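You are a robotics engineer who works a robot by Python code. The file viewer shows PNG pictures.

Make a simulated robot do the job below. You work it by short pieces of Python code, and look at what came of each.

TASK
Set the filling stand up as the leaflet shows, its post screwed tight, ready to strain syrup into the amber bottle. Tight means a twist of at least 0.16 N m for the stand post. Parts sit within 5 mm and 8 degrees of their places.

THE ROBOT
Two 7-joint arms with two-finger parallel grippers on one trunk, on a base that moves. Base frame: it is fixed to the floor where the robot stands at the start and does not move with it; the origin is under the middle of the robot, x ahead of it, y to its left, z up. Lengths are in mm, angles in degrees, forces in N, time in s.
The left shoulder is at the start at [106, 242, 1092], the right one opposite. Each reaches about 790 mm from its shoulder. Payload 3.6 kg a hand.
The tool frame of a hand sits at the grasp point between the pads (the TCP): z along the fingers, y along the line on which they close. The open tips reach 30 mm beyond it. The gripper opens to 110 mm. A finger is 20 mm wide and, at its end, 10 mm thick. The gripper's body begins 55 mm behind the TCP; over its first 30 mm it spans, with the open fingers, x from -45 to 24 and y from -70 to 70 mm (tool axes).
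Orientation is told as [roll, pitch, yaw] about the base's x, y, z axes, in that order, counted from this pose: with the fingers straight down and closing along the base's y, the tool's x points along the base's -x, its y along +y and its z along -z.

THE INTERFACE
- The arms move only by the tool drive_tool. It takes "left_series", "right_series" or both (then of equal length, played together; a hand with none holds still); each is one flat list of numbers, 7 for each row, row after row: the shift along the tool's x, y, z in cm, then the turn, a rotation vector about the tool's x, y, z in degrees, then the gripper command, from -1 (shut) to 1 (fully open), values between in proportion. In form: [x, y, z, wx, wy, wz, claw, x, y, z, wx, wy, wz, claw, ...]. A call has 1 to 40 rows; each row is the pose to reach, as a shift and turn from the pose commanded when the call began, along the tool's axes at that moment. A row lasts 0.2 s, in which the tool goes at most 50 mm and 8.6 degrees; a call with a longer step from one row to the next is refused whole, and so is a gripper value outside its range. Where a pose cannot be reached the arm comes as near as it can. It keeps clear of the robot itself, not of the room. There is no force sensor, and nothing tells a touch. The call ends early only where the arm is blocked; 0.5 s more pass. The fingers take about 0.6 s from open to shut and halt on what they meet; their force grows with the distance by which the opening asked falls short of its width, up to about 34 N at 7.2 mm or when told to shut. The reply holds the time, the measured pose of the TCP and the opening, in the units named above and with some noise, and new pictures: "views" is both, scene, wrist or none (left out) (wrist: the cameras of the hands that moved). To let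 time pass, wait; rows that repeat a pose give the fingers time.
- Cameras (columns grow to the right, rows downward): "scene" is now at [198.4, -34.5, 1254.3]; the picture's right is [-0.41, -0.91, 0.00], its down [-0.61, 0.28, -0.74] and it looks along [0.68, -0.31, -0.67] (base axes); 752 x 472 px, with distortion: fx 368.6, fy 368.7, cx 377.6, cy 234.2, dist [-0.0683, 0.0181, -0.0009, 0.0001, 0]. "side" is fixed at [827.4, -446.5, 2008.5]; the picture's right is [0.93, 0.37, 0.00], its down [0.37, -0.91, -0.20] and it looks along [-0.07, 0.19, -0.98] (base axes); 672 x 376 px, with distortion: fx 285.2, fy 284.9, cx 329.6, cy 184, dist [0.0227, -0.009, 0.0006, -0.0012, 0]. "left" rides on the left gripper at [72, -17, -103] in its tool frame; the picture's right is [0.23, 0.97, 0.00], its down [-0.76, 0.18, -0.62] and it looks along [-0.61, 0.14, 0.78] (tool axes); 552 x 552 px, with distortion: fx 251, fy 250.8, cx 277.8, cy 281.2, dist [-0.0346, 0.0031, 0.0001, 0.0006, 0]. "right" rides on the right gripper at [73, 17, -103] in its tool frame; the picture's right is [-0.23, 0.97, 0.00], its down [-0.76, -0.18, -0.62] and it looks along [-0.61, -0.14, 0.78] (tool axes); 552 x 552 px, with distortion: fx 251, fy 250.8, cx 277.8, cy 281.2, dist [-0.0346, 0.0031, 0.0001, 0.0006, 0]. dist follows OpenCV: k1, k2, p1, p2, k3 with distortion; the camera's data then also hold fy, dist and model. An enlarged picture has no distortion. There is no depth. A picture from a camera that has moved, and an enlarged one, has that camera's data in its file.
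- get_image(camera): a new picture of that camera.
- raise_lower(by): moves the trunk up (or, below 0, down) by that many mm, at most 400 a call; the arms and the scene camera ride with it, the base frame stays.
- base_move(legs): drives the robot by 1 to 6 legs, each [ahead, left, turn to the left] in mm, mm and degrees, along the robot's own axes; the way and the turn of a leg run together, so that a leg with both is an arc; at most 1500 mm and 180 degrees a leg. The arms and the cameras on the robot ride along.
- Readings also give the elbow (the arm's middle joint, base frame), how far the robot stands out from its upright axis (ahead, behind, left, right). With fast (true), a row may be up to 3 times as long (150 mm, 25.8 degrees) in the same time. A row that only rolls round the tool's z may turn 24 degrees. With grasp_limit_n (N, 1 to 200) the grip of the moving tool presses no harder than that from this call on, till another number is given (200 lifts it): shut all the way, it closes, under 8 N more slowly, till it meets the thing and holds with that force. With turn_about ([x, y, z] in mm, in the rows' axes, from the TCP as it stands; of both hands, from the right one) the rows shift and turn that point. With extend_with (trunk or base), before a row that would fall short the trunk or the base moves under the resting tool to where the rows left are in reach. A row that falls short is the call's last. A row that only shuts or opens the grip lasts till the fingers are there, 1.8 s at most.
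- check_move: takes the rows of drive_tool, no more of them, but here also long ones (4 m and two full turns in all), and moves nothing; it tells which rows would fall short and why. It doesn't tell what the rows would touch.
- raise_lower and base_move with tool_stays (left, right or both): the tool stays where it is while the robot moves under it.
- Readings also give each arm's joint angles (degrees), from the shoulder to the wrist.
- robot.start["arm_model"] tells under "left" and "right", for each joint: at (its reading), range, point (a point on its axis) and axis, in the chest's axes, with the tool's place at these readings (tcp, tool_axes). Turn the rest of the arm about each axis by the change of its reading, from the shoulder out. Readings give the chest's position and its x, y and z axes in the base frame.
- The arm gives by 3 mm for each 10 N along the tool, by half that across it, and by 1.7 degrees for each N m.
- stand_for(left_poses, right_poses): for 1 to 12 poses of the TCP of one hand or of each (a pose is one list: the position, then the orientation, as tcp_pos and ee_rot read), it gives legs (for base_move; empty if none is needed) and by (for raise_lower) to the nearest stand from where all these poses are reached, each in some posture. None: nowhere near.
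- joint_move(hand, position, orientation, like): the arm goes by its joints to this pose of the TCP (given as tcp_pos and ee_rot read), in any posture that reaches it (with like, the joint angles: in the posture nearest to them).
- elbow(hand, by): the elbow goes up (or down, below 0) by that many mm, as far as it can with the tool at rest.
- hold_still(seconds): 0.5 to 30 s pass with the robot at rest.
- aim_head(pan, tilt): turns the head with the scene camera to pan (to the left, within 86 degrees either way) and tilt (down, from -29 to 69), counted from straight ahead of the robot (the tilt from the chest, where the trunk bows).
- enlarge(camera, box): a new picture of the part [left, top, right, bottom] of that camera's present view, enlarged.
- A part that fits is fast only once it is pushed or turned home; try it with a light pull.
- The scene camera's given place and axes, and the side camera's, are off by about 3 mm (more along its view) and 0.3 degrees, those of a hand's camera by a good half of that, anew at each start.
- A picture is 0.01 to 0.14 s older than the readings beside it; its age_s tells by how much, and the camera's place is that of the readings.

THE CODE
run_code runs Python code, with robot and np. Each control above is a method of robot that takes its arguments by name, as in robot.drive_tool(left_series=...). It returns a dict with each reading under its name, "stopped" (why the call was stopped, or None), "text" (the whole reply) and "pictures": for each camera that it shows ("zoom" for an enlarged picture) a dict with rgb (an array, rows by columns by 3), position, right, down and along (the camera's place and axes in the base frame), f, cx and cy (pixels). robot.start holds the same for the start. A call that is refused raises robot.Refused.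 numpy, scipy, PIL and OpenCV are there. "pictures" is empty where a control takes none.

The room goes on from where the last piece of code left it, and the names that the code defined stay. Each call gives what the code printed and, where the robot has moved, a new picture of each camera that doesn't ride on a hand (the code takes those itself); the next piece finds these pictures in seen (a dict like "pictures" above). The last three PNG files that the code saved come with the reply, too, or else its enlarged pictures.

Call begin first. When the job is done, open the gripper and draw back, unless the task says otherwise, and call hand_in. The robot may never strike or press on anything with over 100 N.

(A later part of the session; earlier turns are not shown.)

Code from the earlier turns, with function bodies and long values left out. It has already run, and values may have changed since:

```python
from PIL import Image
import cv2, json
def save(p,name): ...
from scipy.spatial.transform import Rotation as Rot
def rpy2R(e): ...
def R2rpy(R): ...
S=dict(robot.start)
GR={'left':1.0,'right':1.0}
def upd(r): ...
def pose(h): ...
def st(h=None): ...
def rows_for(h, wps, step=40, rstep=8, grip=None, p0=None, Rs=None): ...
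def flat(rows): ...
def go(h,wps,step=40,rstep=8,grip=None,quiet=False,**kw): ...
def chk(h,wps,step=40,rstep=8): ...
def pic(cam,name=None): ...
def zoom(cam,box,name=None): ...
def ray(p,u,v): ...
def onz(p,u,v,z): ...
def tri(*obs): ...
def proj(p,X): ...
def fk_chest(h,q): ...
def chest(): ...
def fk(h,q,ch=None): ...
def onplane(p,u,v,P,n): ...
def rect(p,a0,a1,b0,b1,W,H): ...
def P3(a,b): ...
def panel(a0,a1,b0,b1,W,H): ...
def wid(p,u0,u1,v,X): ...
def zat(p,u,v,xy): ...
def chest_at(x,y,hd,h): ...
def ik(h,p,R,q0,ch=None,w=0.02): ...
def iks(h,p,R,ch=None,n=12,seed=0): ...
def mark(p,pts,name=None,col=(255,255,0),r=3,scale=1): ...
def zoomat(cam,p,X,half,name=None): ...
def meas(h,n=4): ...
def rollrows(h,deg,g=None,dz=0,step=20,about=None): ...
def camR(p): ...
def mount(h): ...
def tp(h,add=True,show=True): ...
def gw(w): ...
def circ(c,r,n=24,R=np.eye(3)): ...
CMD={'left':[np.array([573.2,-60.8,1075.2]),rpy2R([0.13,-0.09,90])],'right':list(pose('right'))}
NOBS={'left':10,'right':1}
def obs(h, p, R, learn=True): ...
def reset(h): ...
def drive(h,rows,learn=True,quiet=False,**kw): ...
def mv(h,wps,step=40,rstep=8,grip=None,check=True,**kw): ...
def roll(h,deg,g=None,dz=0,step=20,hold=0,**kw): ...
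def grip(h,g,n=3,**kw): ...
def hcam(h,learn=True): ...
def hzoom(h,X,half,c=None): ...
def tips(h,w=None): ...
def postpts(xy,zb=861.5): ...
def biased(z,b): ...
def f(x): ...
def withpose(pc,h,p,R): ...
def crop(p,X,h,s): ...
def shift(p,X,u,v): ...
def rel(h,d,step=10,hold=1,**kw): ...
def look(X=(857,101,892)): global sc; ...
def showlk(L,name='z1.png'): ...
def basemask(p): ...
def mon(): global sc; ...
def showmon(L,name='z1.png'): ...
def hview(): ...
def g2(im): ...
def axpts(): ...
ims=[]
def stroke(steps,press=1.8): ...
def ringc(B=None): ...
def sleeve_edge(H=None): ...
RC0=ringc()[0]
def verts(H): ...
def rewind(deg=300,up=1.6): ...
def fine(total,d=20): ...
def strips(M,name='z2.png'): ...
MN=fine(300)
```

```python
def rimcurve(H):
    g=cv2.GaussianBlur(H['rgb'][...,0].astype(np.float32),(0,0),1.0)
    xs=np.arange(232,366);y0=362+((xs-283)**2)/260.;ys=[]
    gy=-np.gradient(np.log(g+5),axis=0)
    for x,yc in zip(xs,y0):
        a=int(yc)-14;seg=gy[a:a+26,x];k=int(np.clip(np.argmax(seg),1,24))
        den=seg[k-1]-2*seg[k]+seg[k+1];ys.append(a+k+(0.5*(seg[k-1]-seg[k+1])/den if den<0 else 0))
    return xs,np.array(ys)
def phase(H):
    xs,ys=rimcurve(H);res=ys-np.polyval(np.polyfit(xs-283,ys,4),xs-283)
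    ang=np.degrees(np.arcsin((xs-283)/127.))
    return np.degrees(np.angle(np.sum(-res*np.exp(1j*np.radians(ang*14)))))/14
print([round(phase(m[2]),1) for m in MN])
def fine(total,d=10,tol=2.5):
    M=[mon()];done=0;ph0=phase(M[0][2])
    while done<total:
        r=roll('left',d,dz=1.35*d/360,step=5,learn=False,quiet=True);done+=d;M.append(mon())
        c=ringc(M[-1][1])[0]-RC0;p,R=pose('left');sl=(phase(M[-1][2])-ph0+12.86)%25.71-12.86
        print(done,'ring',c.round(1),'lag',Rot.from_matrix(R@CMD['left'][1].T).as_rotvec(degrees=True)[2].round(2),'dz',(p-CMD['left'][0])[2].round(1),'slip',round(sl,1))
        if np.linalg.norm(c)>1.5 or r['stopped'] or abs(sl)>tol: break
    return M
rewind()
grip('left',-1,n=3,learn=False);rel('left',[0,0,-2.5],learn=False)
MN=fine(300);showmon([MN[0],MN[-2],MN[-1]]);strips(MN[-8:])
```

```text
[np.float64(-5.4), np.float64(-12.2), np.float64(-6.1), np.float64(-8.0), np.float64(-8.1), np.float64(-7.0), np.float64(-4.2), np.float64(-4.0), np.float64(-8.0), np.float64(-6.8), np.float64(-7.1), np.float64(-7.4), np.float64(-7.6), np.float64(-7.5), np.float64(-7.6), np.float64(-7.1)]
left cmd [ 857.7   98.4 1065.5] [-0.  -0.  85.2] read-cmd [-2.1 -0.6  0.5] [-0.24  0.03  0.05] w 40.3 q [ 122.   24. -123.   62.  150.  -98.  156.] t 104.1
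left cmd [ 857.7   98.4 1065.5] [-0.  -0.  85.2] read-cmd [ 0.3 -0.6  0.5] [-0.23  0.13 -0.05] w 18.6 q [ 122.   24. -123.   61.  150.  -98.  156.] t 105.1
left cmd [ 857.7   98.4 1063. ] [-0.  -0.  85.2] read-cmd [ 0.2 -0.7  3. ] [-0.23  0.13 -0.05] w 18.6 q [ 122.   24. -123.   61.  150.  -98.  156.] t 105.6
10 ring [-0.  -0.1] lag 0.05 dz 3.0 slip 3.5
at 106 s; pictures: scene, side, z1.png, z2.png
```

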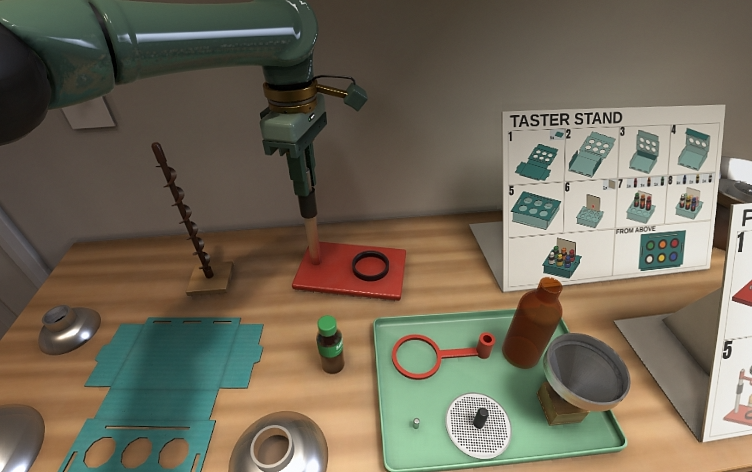

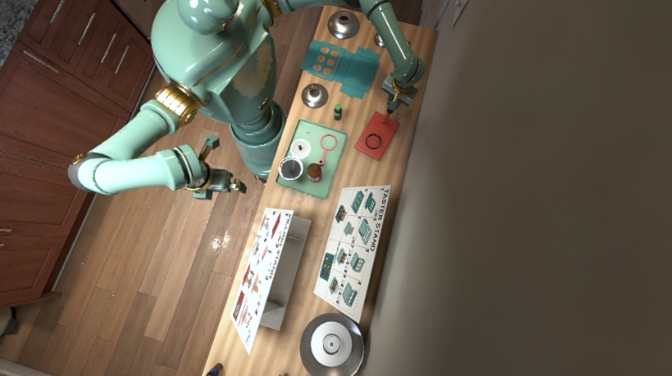

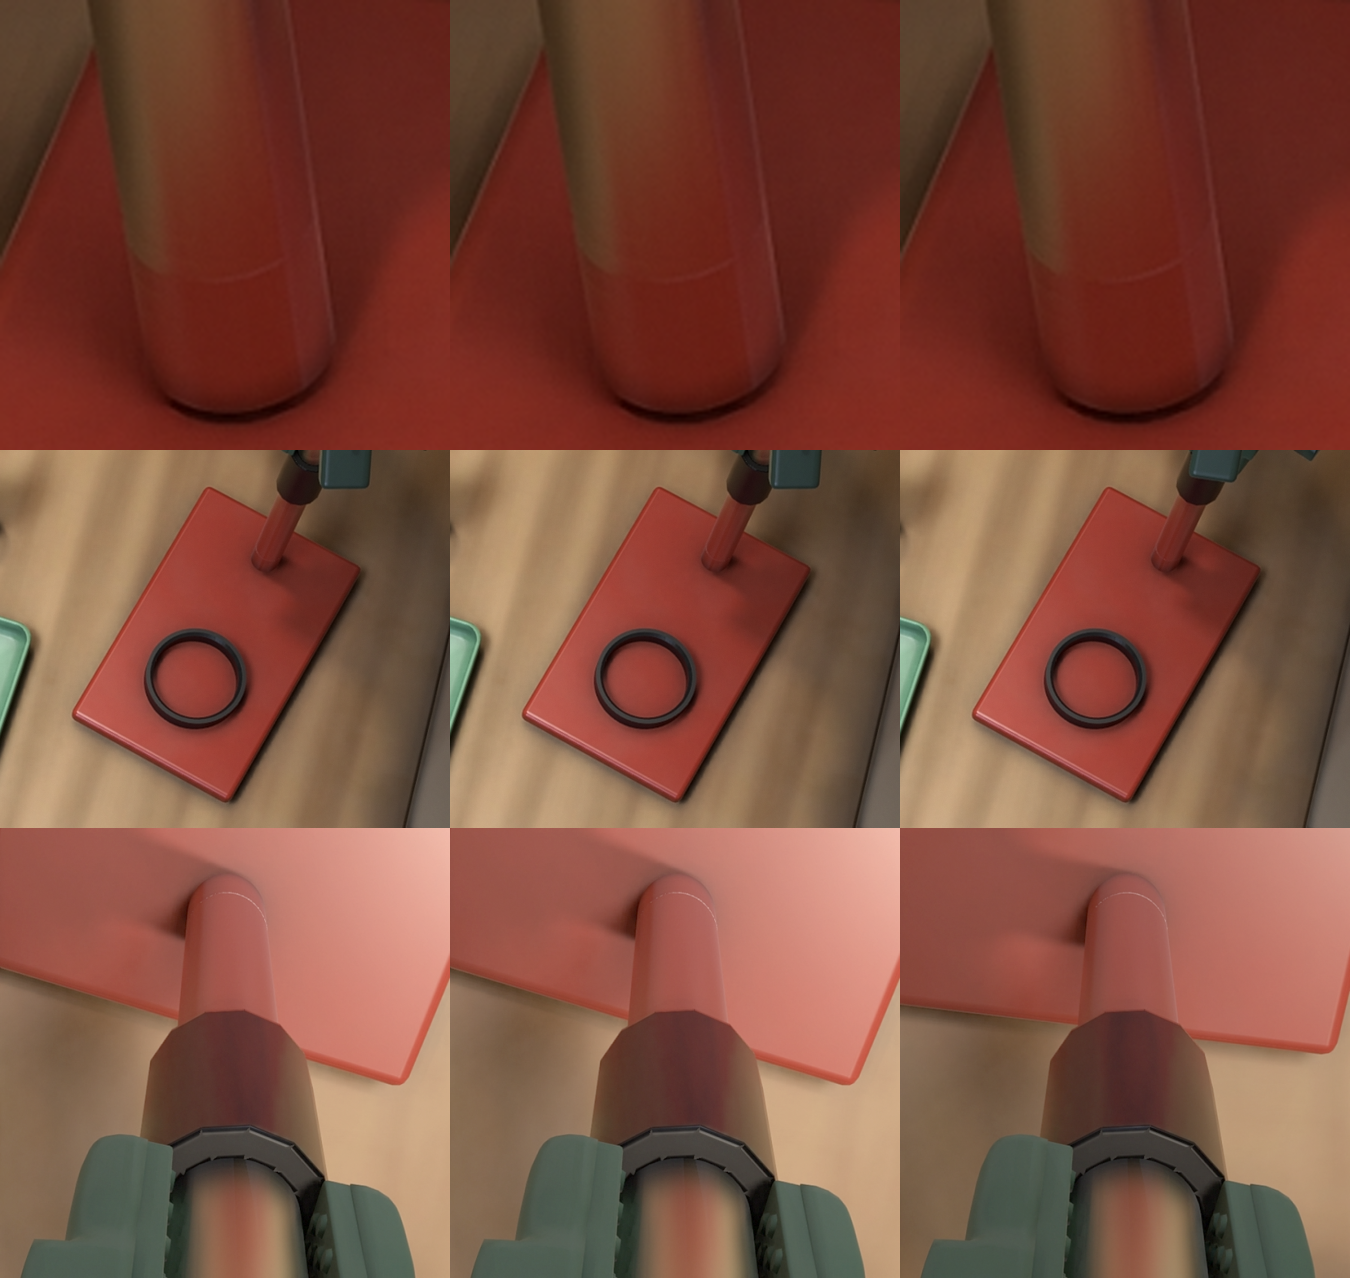

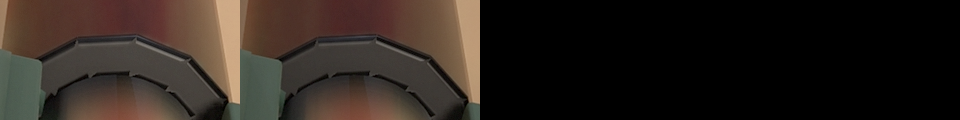

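```python
def rimcurve(H):
    g=cv2.GaussianBlur(H['rgb'][...,0].astype(np.float32),(0,0),1.0)
    xs=np.arange(205,360);y0=223+((xs-282)**2)/190.;ys=[]
    gy=-np.gradient(g,axis=0)
    for x,yc in zip(xs,y0):
        a=int(yc)-14;seg=gy[a:a+30,x];k=int(np.clip(np.argmax(seg),1,28))
        den=seg[k-1]-2*seg[k]+seg[k+1];ys.append(a+k+(0.5*(seg[k-1]-seg[k+1])/den if den<0 else 0))
    return xs,np.array(ys)
def phase(H):
    xs,ys=rimcurve(H);res=ys-np.polyval(np.polyfit(xs-282,ys,4),xs-282);res=np.clip(res,-2,2)
    ang=np.degrees(np.arcsin((xs-282)/98.))
    return float(np.degrees(np.angle(np.sum(-res*np.exp(1j*np.radians(ang*14)))))/14)
print([round(phase(m[2]),1) for m in MN])
MN=fine(290);showmon([MN[0],MN[-2],MN[-1]]);strips(MN[-8:])
```

```text
[9.3, 9.4]
10 ring [-0.1  0.1] lag 0.05 dz 3.0 slip -1.3
20 ring [-0.  0.] lag 0.05 dz 3.0 slip -0.2
30 ring [-0.1 -0. ] lag 0.05 dz 3.1 slip -0.1
40 ring [ 0.  -0.1] lag -0.15 dz 3.0 slip 0.1
50 ring [-0.1  0.1] lag 0.05 dz 3.0 slip 0.1
60 ring [ 0. -0.] lag 0.05 dz 3.0 slip 0.4
70 ring [-0.1 -0. ] lag 0.05 dz 3.0 slip 0.5
80 ring [-0.  -0.1] lag 0.05 dz 3.0 slip 0.4
90 ring [-0. -0.] lag 0.15 dz 3.0 slip 0.5
100 ring [ 0. -0.] lag 0.05 dz 3.0 slip 0.4
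110 ring [-0.1  0.1] lag 0.15 dz 3.1 slip 0.5
120 ring [ 0.  -0.1] lag -0.15 dz 3.0 slip 0.5
130 ring [-0.1 -0. ] lag -0.15 dz 3.0 slip 0.4
140 ring [-0.1  0.1] lag -0.15 dz 3.1 slip 0.5
150 ring [-0.1  0.1] lag -0.15 dz 2.6 slip 0.5
160 ring [-0.1  0. ] lag -0.05 dz 2.6 slip 0.4
170 ring [ 0. -0.] lag -0.05 dz 2.7 slip 0.5
180 ring [-0. -0.] lag 0.15 dz 2.6 slip 0.5
190 ring [ 0.  -0.1] lag -0.15 dz 2.7 slip 0.3
200 ring [-0.1  0.1] lag 0.15 dz 2.7 slip 0.3
210 ring [-0.1  0.1] lag 0.05 dz 2.6 slip 0.3
220 ring [-0.1  0.1] lag -0.15 dz 2.7 slip 0.2
230 ring [ 0.  -0.1] lag -0.15 dz 2.7 slip 0.3
240 ring [0. 0.] lag -0.05 dz 2.6 slip 0.3
250 ring [-0.   0.1] lag -0.05 dz 2.7 slip 0.2
260 ring [-0.1  0. ] lag 0.05 dz 2.6 slip 0.2
270 ring [-0.1  0.1] lag 0.05 dz 2.7 slip 0.2
280 ring [-0.  -0.1] lag -0.25 dz 2.7 slip 0.2
290 ring [-0.1  0.1] lag -0.15 dz 2.6 slip 0.0
at 127 s; pictures: scene, side, z1.png, z2.png
```

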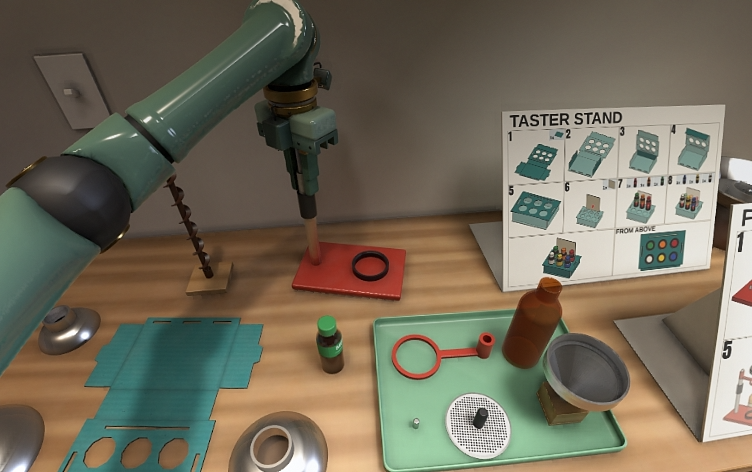

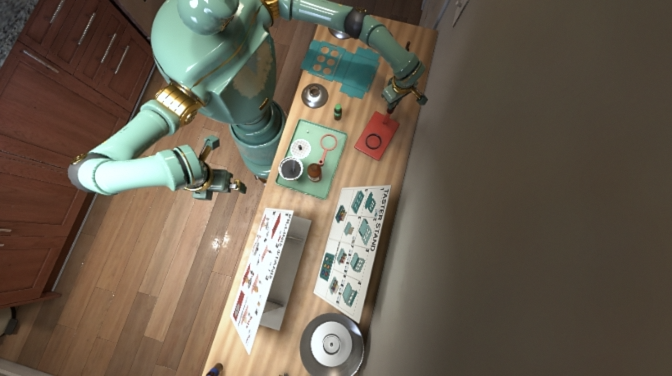

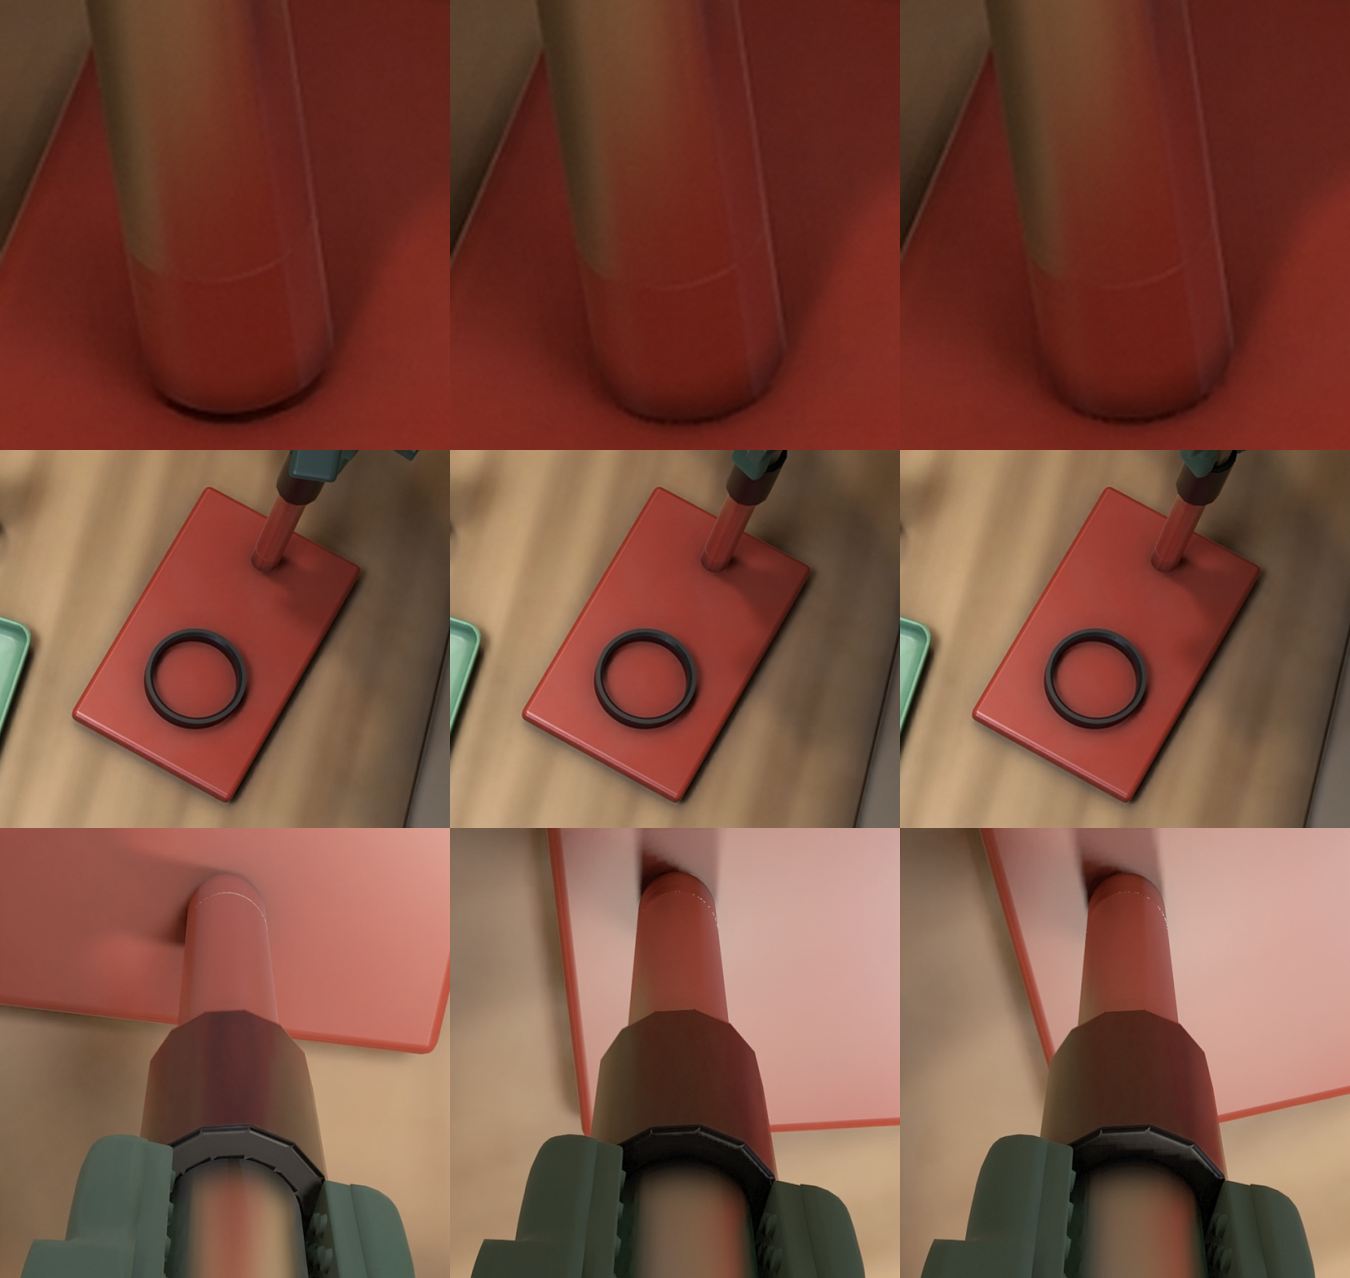

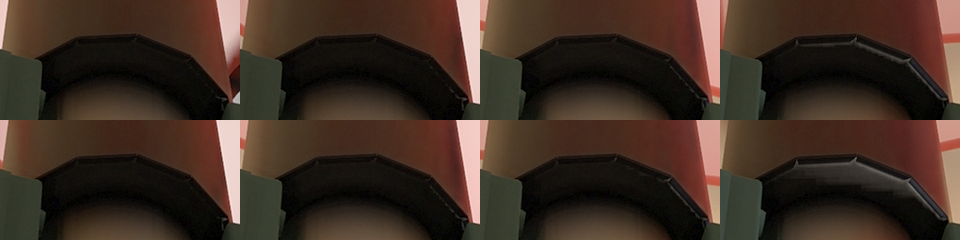

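```python
rewind(up=2.3)
grip('left',-1,n=3,learn=False);rel('left',[0,0,-3.5],learn=False)
MN=fine(294,d=6);showmon([MN[0],MN[-2],MN[-1]]);strips(MN[-8:])
```

```text
left cmd [ 857.7   98.4 1064.2] [-0.  -0.  85.2] read-cmd [ 1.1 -0.4  0. ] [ 0.04 -0.19  0.35] w 40.6 q [ 122.   24. -122.   61.  149.  -98.  157.] t 132.3
left cmd [ 857.7   98.4 1064.2] [-0.  -0.  85.2] read-cmd [-0.1 -0.6  0.4] [-0.06 -0.19  0.35] w 18.3 q [ 122.   24. -122.   61.  149.  -98.  157.] t 133.5
left cmd [ 857.7   98.4 1060.7] [-0.  -0.  85.2] read-cmd [-0.2 -0.7  3.9] [ 0.04 -0.19  0.35] w 18.3 q [ 121.   24. -122.   61.  149.  -98.  157.] t 134.0
6 ring [-0. -0.] lag 0.35 dz 3.9 slip -0.0
12 ring [-0.1  0.1] lag 0.15 dz 3.9 slip 0.1
18 ring [-0.1 -0. ] lag 0.05 dz 3.9 slip -1.1
24 ring [-0. -0.] lag 0.15 dz 3.9 slip -0.9
30 ring [ 0.  -0.1] lag 0.25 dz 3.8 slip -0.1
36 ring [-0.1 -0. ] lag 0.15 dz 3.9 slip -0.1
42 ring [-0.1  0. ] lag 0.15 dz 3.9 slip -0.2
48 ring [-0.  0.] lag 0.05 dz 3.9 slip -0.2
54 ring [-0.  0.] lag 0.15 dz 3.9 slip 0.0
60 ring [-0.1  0. ] lag 0.15 dz 3.9 slip 0.0
66 ring [-0. -0.] lag 0.15 dz 3.9 slip -0.0
72 ring [ 0.  -0.1] lag 0.05 dz 3.9 slip -0.2
78 ring [ 0. -0.] lag 0.15 dz 5.4 slip -0.3
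84 ring [ 0.  -0.1] lag 0.15 dz 5.5 slip -0.2
90 ring [-0. -0.] lag 0.15 dz 5.4 slip -0.1
96 ring [-0.1  0.1] lag 0.15 dz 5.4 slip -0.2
102 ring [-0.1  0. ] lag 0.15 dz 5.4 slip -0.4
108 ring [-0.1  0. ] lag 0.05 dz 5.4 slip -0.4
114 ring [-0.  -0.1] lag 0.05 dz 5.5 slip -0.2
120 ring [0. 0.] lag 0.05 dz 5.4 slip -0.4
126 ring [-0.1 -0. ] lag 0.15 dz 5.4 slip -0.4
132 ring [-0.1  0. ] lag -0.15 dz 5.4 slip -0.5
138 ring [-0. -0.] lag -0.05 dz 5.5 slip -0.5
144 ring [-0.1  0.1] lag 0.05 dz 5.4 slip -0.5
150 ring [-0.1  0.1] lag 0.15 dz 5.4 slip -0.5
156 ring [-0. -0.] lag 0.25 dz 5.4 slip -0.5
162 ring [-0.1 -0. ] lag 0.05 dz 5.4 slip -0.5
168 ring [-0.1  0. ] lag -0.05 dz 5.2 slip -0.5
174 ring [-0.1  0.1] lag 0.05 dz 5.1 slip -0.6
180 ring [-0.1  0. ] lag 0.15 dz 5.1 slip -0.6
186 ring [-0.1  0. ] lag 0.25 dz 5.1 slip -0.5
192 ring [-0.1  0.1] lag 0.05 dz 5.2 slip -0.5
198 ring [-0.1  0.1] lag 0.15 dz 5.2 slip -0.5
204 ring [-0.1  0.1] lag -0.25 dz 5.1 slip -0.5
210 ring [-0.1  0.1] lag 0.15 dz 5.1 slip -0.5
216 ring [-0.1  0. ] lag 0.25 dz 5.1 slip -0.5
222 ring [0.  0.1] lag 0.15 dz 5.2 slip -0.6
228 ring [-0.1  0. ] lag 0.25 dz 5.2 slip -0.6
234 ring [-0.1  0.1] lag 0.55 dz 5.1 slip -0.6
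240 ring [-0.2  0. ] lag 0.65 dz 4.6 slip -5.7
at 160 s; pictures: scene, side, z1.png, z2.png
```

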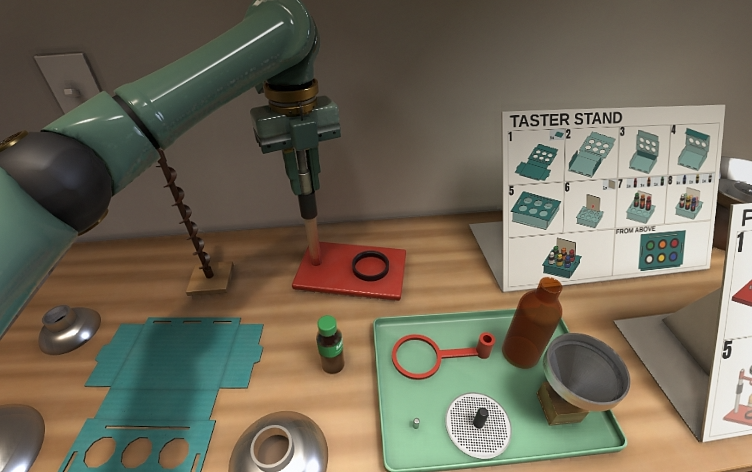

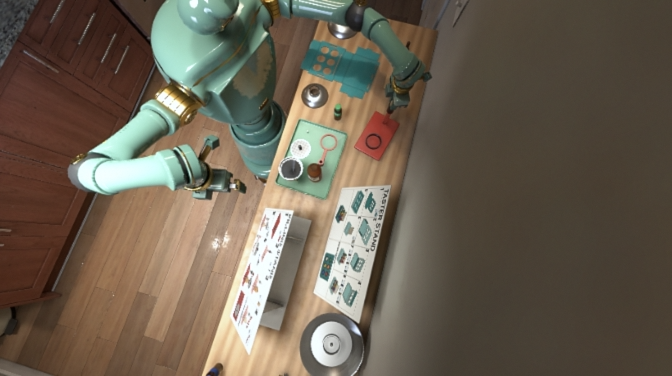

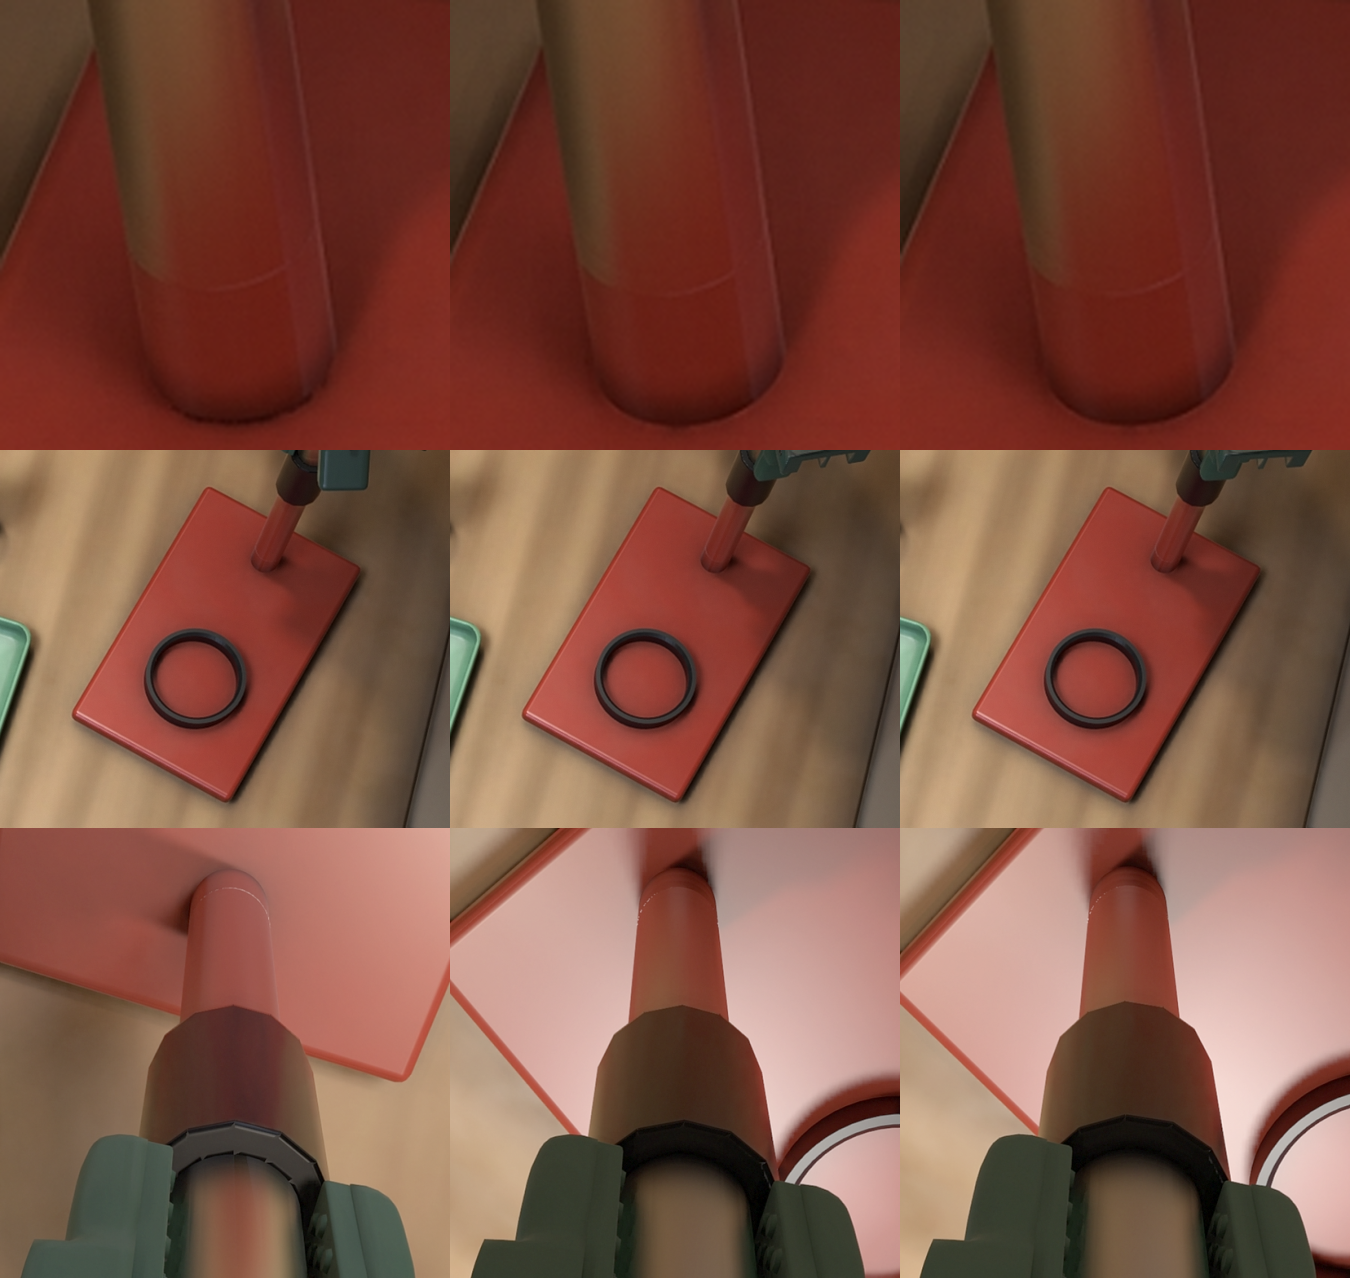

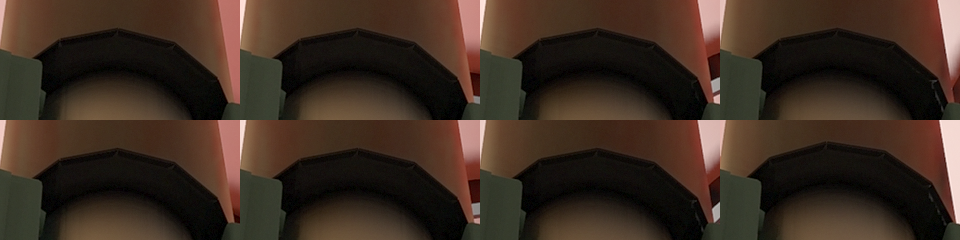

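```python
def snap():
    upd(robot.hold_still(seconds=0.5));p,R=pose('left')
    lag=Rot.from_matrix(R@CMD['left'][1].T).as_rotvec(degrees=True)[2]
    z=zoom('left',[138,40,418,320]);H=zoom('left',[228,150,328,250])
    print('lag',round(lag,2),'q',S['left_joint angles'],'dz',(p-CMD['left'][0])[2].round(1),'phase',round(phase(H),1),'ring',(ringc()[0]-RC0).round(1));return z
s1=snap()
roll('left',3,step=1.5,learn=False);s2=snap()
rel('left',[0,0,3.0],learn=False);s3=snap()
grip('left',gw(40),n=3,learn=False);s4=snap()
Image.fromarray(np.vstack([np.hstack([s1['rgb'],s2['rgb']]),np.hstack([s3['rgb'],s4['rgb']])])).save('z1.png')
```

```text
lag 0.45 q [96.6, 26.0, -70.1, 61.1, 128.5, -134.0, -59.3] dz 4.6 phase -3.5 ring [-0.1  0.1]
left cmd [ 857.7   98.4 1059.8] [  -0.     0.  -157.8] read-cmd [-1.7  1.   4.6] [ 0.13 -0.13  0.55] w 18.3 q [  96.   26.  -70.   61.  128. -134.  -62.] t 161.1
lag 0.55 q [96.3, 25.9, -69.5, 61.2, 128.2, -134.4, -62.0] dz 4.6 phase -6.6 ring [-0.  0.]
left cmd [ 857.7   98.4 1062.8] [  -0.     0.  -157.8] read-cmd [-1.6  1.   1.6] [ 0.09 -0.04  0.55] w 18.3 q [  96.   26.  -70.   62.  128. -134.  -62.] t 162.1
lag 0.45 q [96.3, 26.1, -69.6, 61.7, 128.4, -134.5, -61.8] dz 1.6 phase -6.6 ring [-0.1  0. ]
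left cmd [ 857.7   98.4 1062.8] [  -0.     0.  -157.8] read-cmd [-1.2  0.7  2.1] [ 0.13 -0.13 -0.05] w 40.3 q [  96.   26.  -69.   61.  128. -135.  -62.] t 163.6
lag -0.05 q [96.3, 25.9, -69.4, 61.3, 128.3, -134.6, -62.4] dz 2.0 phase -9.6 ring [-0.1  0. ]
at 164 s; pictures: scene, side, z1.png
```

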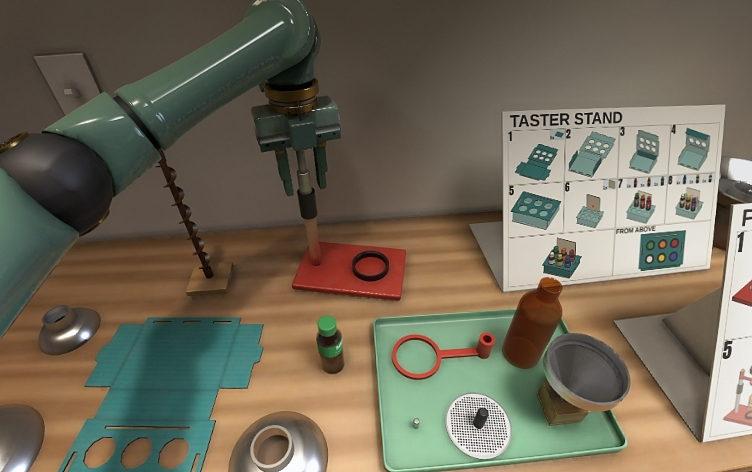

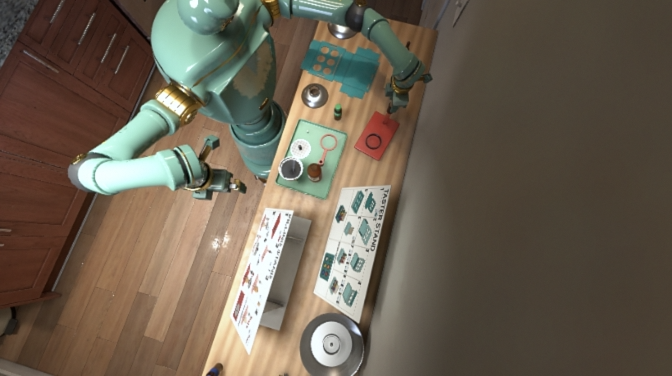

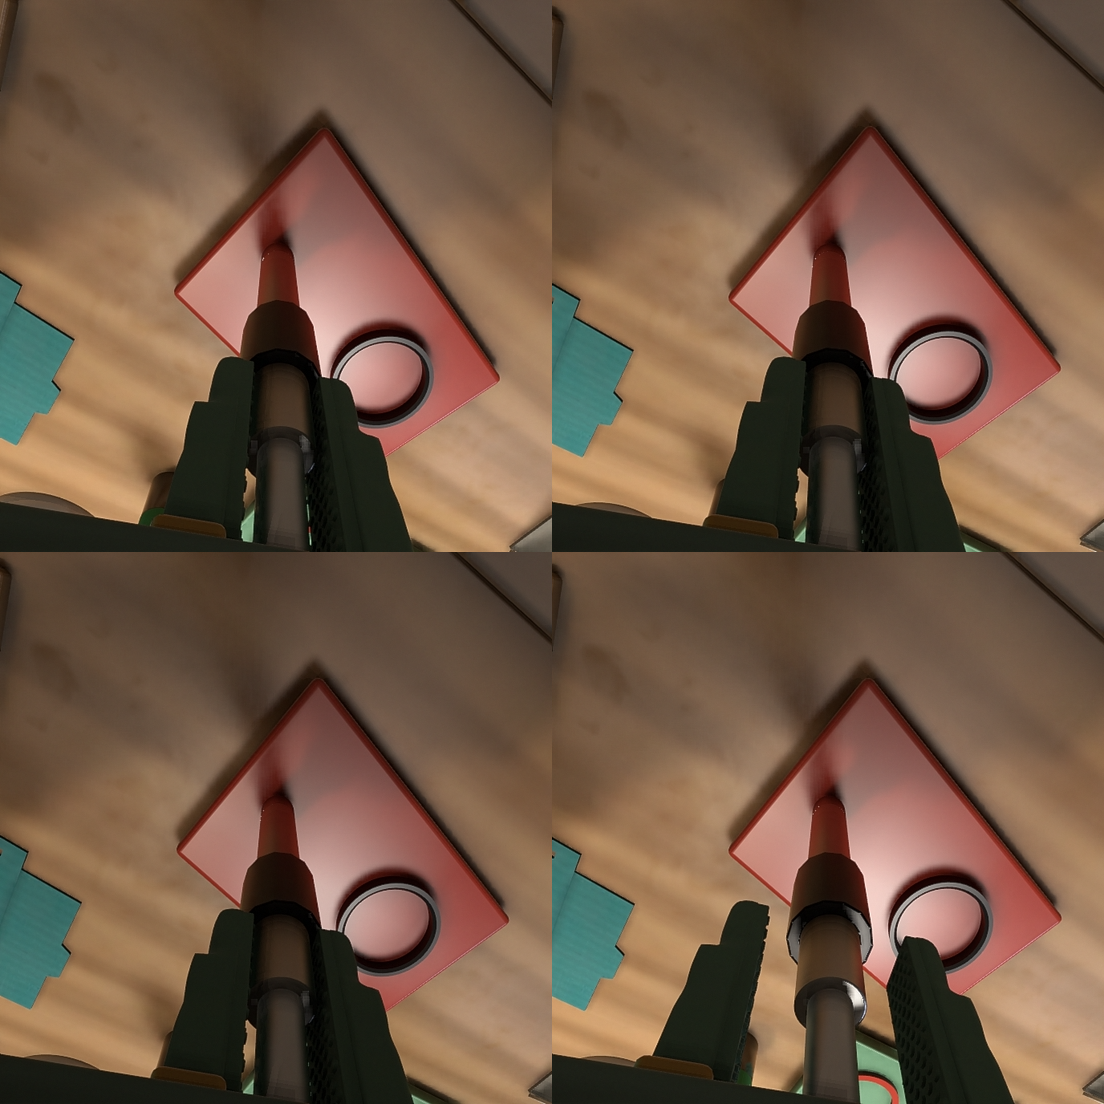

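```python
ga=cv2.cvtColor(s3['rgb'],cv2.COLOR_RGB2GRAY);gb=cv2.cvtColor(s4['rgb'],cv2.COLOR_RGB2GRAY)
m=np.full(ga.shape,255,np.uint8);m[330:,130:430]=0;m[230:,220:340]=0;m[500:]=0
f0=cv2.goodFeaturesToTrack(ga,40,0.03,10,mask=m);f1,ok,_=cv2.calcOpticalFlowPyrLK(ga,gb,f0,None,winSize=(15,15))
zz=withpose(s3,'left',*CMD['left']);ok=ok[:,0]==1
A_=np.array([onz(zz,*u,868)[:2] for u in f0[ok,0]]);B_=np.array([onz(zz,*u,868)[:2] for u in f1[ok,0]])
M_,inl=cv2.estimateAffinePartial2D(A_,B_,ransacReprojThreshold=0.5);ang=np.degrees(np.arctan2(M_[1,0],M_[0,0]));print('spring-back deg',ang,'Nm',ang/1.7,inl.sum(),len(inl))
mv('left',[(CMD['left'][0]+[0,0,100],None)],step=20)
roll('left',-150)
```

```text
spring-back deg 0.6836584495646473 Nm 0.4021520291556749 7 11
left cmd [ 857.7   98.4 1163.1] [  -0.     0.  -157.9] read-cmd [0.  0.5 4.2] [ 0.16 -0.23 -0.05] w 40.3 q [ 110.   21.  -75.   50.  144. -146.  -58.] t 165.6
left cmd [ 857.7   98.4 1163.3] [ 0.1 -0.  -7.8] read-cmd [-0.2  0.2  3.3] [ 0.02 -0.18  0.25] w 40.3 q [ 123.   22. -107.   50.  155. -122.   74.] t 167.8
at 168 s; pictures: scene, side
```

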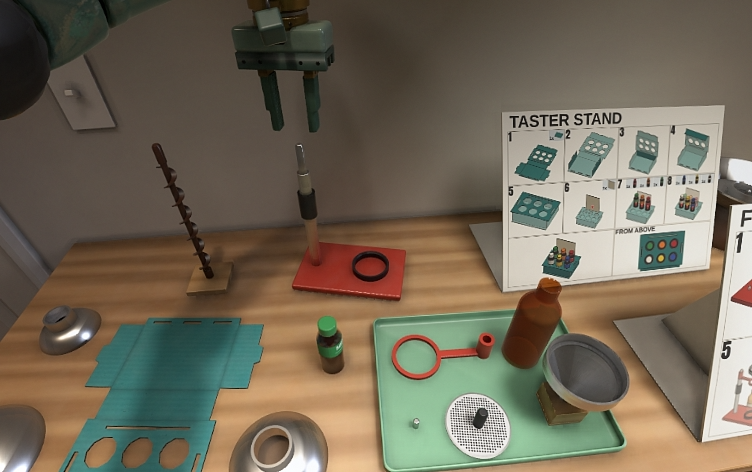

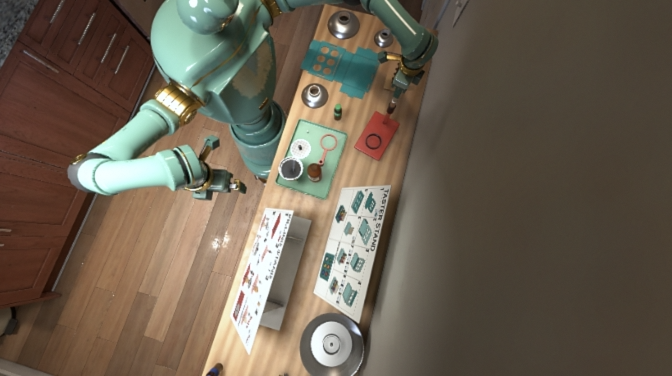

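```python
CMD['left'][0]=CMD['left'][0]+[0,0,3];NOBS['left']=4
q0=S['left_joint angles']
for stand in[(208,9,-25,100),(208,-20,-22,100),(208,-20,-22,160)]:
    ch=chest_at(*stand);print(stand)
    for nm,P,yaw in[('bottle',(674,-222,1000),0),('bottle hi',(674,-222,1100),0),('ring',(842,0,1020),0),('sleeve',(675,-166,900),-8),('pin',(857,98,1170),0),('funnel',(587,-250,980),0),('funnel hi',(842,0,1220),0),('knob',(569,-137,905),0)]:
        q,e=ik('left',np.array(P),[0,0,yaw],q0,ch);print(' ',nm,P,q.round(),round(e,1),fk('left',q,ch)[2][3].round())
```

```text
(208, 9, -25, 100)
  bottle (674, -222, 1000) [ 114.    3. -114.   74.  138.  -86.  115.] 0.0 [ 646.   56. 1265.]
  bottle hi (674, -222, 1100) [ 125.    2. -113.   71.  152.  -97.  115.] 0.0 [ 626.   62. 1322.]
  ring (842, 0, 1020) [ 114.   37. -113.   77.  134.  -96.   90.] 0.0 [ 680.  236. 1251.]
  sleeve (675, -166, 900) [ 101.   13. -113.   85.  118.  -81.  111.] 0.0 [ 674.  104. 1195.]
  pin (857, 98, 1170) [ 132.   45. -114.   72.  153. -120.   89.] 0.0 [ 647.  292. 1313.]
  funnel (587, -250, 980) [ 115.   -5. -115.   81.  135.  -81.  126.] 0.0 [ 623.   20. 1268.]
  funnel hi (842, 0, 1220) [ 133.   28. -115.   59.  163. -124.   95.] 0.0 [ 647.  204. 1347.]
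  knob (569, -137, 905) [ 101.   15. -111.  109.  110.  -84.  144.] 0.0 [ 677.  113. 1194.]
(208, -20, -22, 100)
  bottle (674, -222, 1000) [ 114.    4. -113.   78.  136.  -86.  115.] 0.0 [ 645.   56. 1266.]
  bottle hi (674, -222, 1100) [ 126.    3. -112.   75.  151.  -96.  114.] 0.0 [ 624.   61. 1325.]
  ring (842, 0, 1020) [ 113.   36. -112.   76.  134.  -97.   88.] 0.0 [ 668.  228. 1250.]
  sleeve (675, -166, 900) [ 101.   14. -112.   88.  116.  -81.  110.] 0.0 [ 670.  105. 1193.]
  pin (857, 98, 1170) [ 130.   44. -113.   70.  153. -121.   86.] 0.0 [ 636.  278. 1311.]
  funnel (587, -250, 980) [ 115.   -4. -114.   85.  133.  -80.  127.] 0.0 [ 625.   19. 1269.]
  funnel hi (842, 0, 1220) [ 133.   27. -114.   58.  163. -125.   92.] 0.0 [ 637.  194. 1345.]
  knob (569, -137, 905) [ 100.   16. -110.  112.  108.  -85.  143.] 0.0 [ 672.  116. 1189.]
(208, -20, -22, 160)
  bottle (674, -222, 1000) [ 103.    1. -116.   70.  131.  -82.  110.] 0.0 [ 628.   48. 1284.]
  bottle hi (674, -222, 1100) [ 115.    2. -114.   71.  144.  -91.  111.] 0.0 [ 617.   56. 1346.]
  ring (842, 0, 1020) [ 103.   32. -114.   68.  130.  -89.   81.] 0.0 [ 657.  212. 1279.]
  sleeve (675, -166, 900) [  91.   10. -115.   77.  113.  -75.  103.] 0.0 [ 644.   93. 1216.]
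  pin (857, 98, 1170) [ 120.   43. -113.   69.  145. -112.   80.] 0.0 [ 631.  278. 1343.]
  funnel (587, -250, 980) [ 103.   -6. -116.   78.  126.  -77.  123.] 0.0 [ 610.   16. 1282.]
  funnel hi (842, 0, 1220) [ 122.   28. -113.   59.  154. -116.   88.] 0.0 [ 635.  199. 1374.]
  knob (569, -137, 905) [  88.   15. -111.  103.  101.  -82.  137.] 0.0 [ 649.  119. 1203.]
at 168 s; pictures: none, as the robot has not moved
```

```python
mv('left',[([857,98,1190],None),([730,20,1190],[0,0,0],gw(90))])
r=upd(robot.base_move(legs=[[4,-29,0],[0,0,-10]]));print(r['stopped'])
r=upd(robot.raise_lower(by=40));st();reset('left');reset('right')
upd(robot.aim_head(pan=15,tilt=44))
mv('left',[([674,-222,1130],[0,0,0])])
c=hcam('left');save(c,'l.png')
```

```text
left cmd [ 729.5   19.9 1189.6] [-0. -0. -0.] read-cmd [-2.7 -0.5 -2. ] [-0.  -0.1 -0.1] w 90.3 q [ 135.   23. -109.   83.  160. -112.  103.] t 169.4
None
left [721.9, -97.6, 1229.6] [0.0, 0.0, -9.9] w 90.3 q [132.2, 22.1, -109.1, 79.3, 159.8, -112.9, 101.3] el [619.5, 173.7, 1391.5]
right [426.9, -500.4, 1323.8] [-0.1, -0.1, -81.6] w 109.9 q [166.4, 55.3, -129.3, 95.0, -108.1, 141.0, -142.3] el [159.0, -525.5, 1401.2]
 t 172.4 stopped None base [208.1, -21.5, -21.8] trunk [-340.0, 423.0]
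left cmd [ 673.2 -221.  1128.6] [0.  0.1 0.1] read-cmd [-1.6  2.  -2.9] [0.1 0.1 0.2] w 90.3 q [ 122.    3. -111.   72.  150.  -98.  114.] t 174.9
at 175 s; pictures: scene, side, l.png
```

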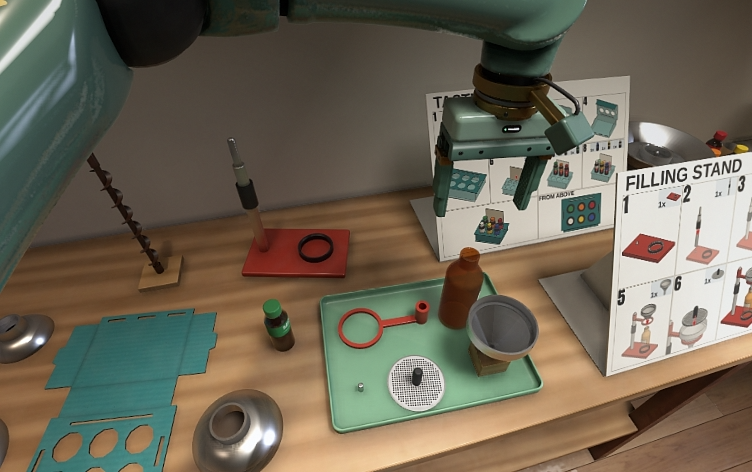

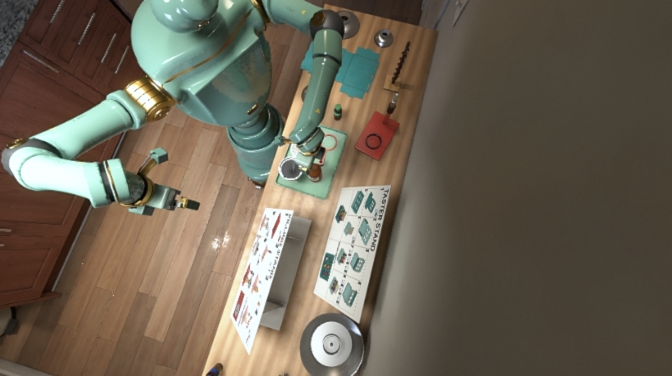

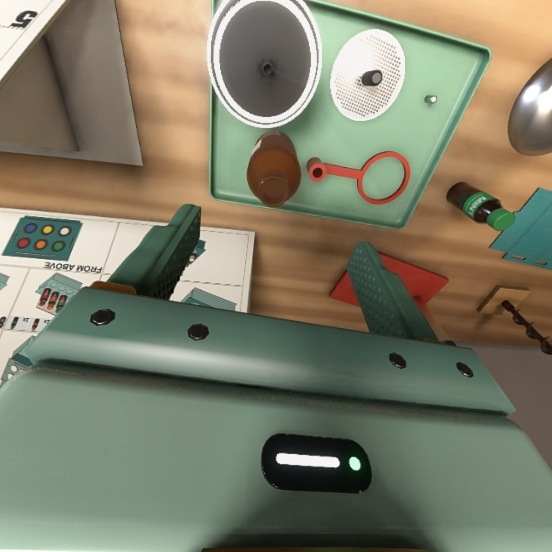

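```python
NOBS['left']=1;grip('left',GR['left'],n=1)
BV=[]
for d in(0,75,75):
    if d: roll('left',d,hold=1)
    c=hcam('left');BV.append((hzoom('left',[674,-222,980],60,c),withpose(zoom('left',[130,0,430,300]),'left',*CMD['left'])))
Image.fromarray(np.hstack([mark(b[0],[[674,-222,1016]]) for b in BV])).save('z1.png')
Image.fromarray(np.hstack([b[1]['rgb'] for b in BV])).save('z2.png')
```

```text
left cmd [ 673.  -220.9 1128.4] [0.1 0.1 0.1] read-cmd [-0.4  1.  -1.1] [-0.13  0.02 -0.03] w 90.3 q [ 122.    3. -111.   72.  150.  -97.  113.] t 175.2
left cmd [ 673.  -221.  1128.4] [ -0.   -0.1 -75.1] read-cmd [-0.5 -0.1  1.2] [-0.35 -0.13 -0.36] w 90.3 q [ 110.    5.  -93.   72.  141. -113.   50.] t 176.4
left cmd [ 673.4 -221.3 1128.6] [ 1.000e-01 -0.000e+00 -1.501e+02] read-cmd [ 1.  -1.4 -1. ] [ 0.   -0.17 -0.1 ] w 90.3 q [ 100.    4.  -77.   72.  136. -131.  -13.] t 177.6
at 178 s; pictures: scene, side, z1.png, z2.png
```

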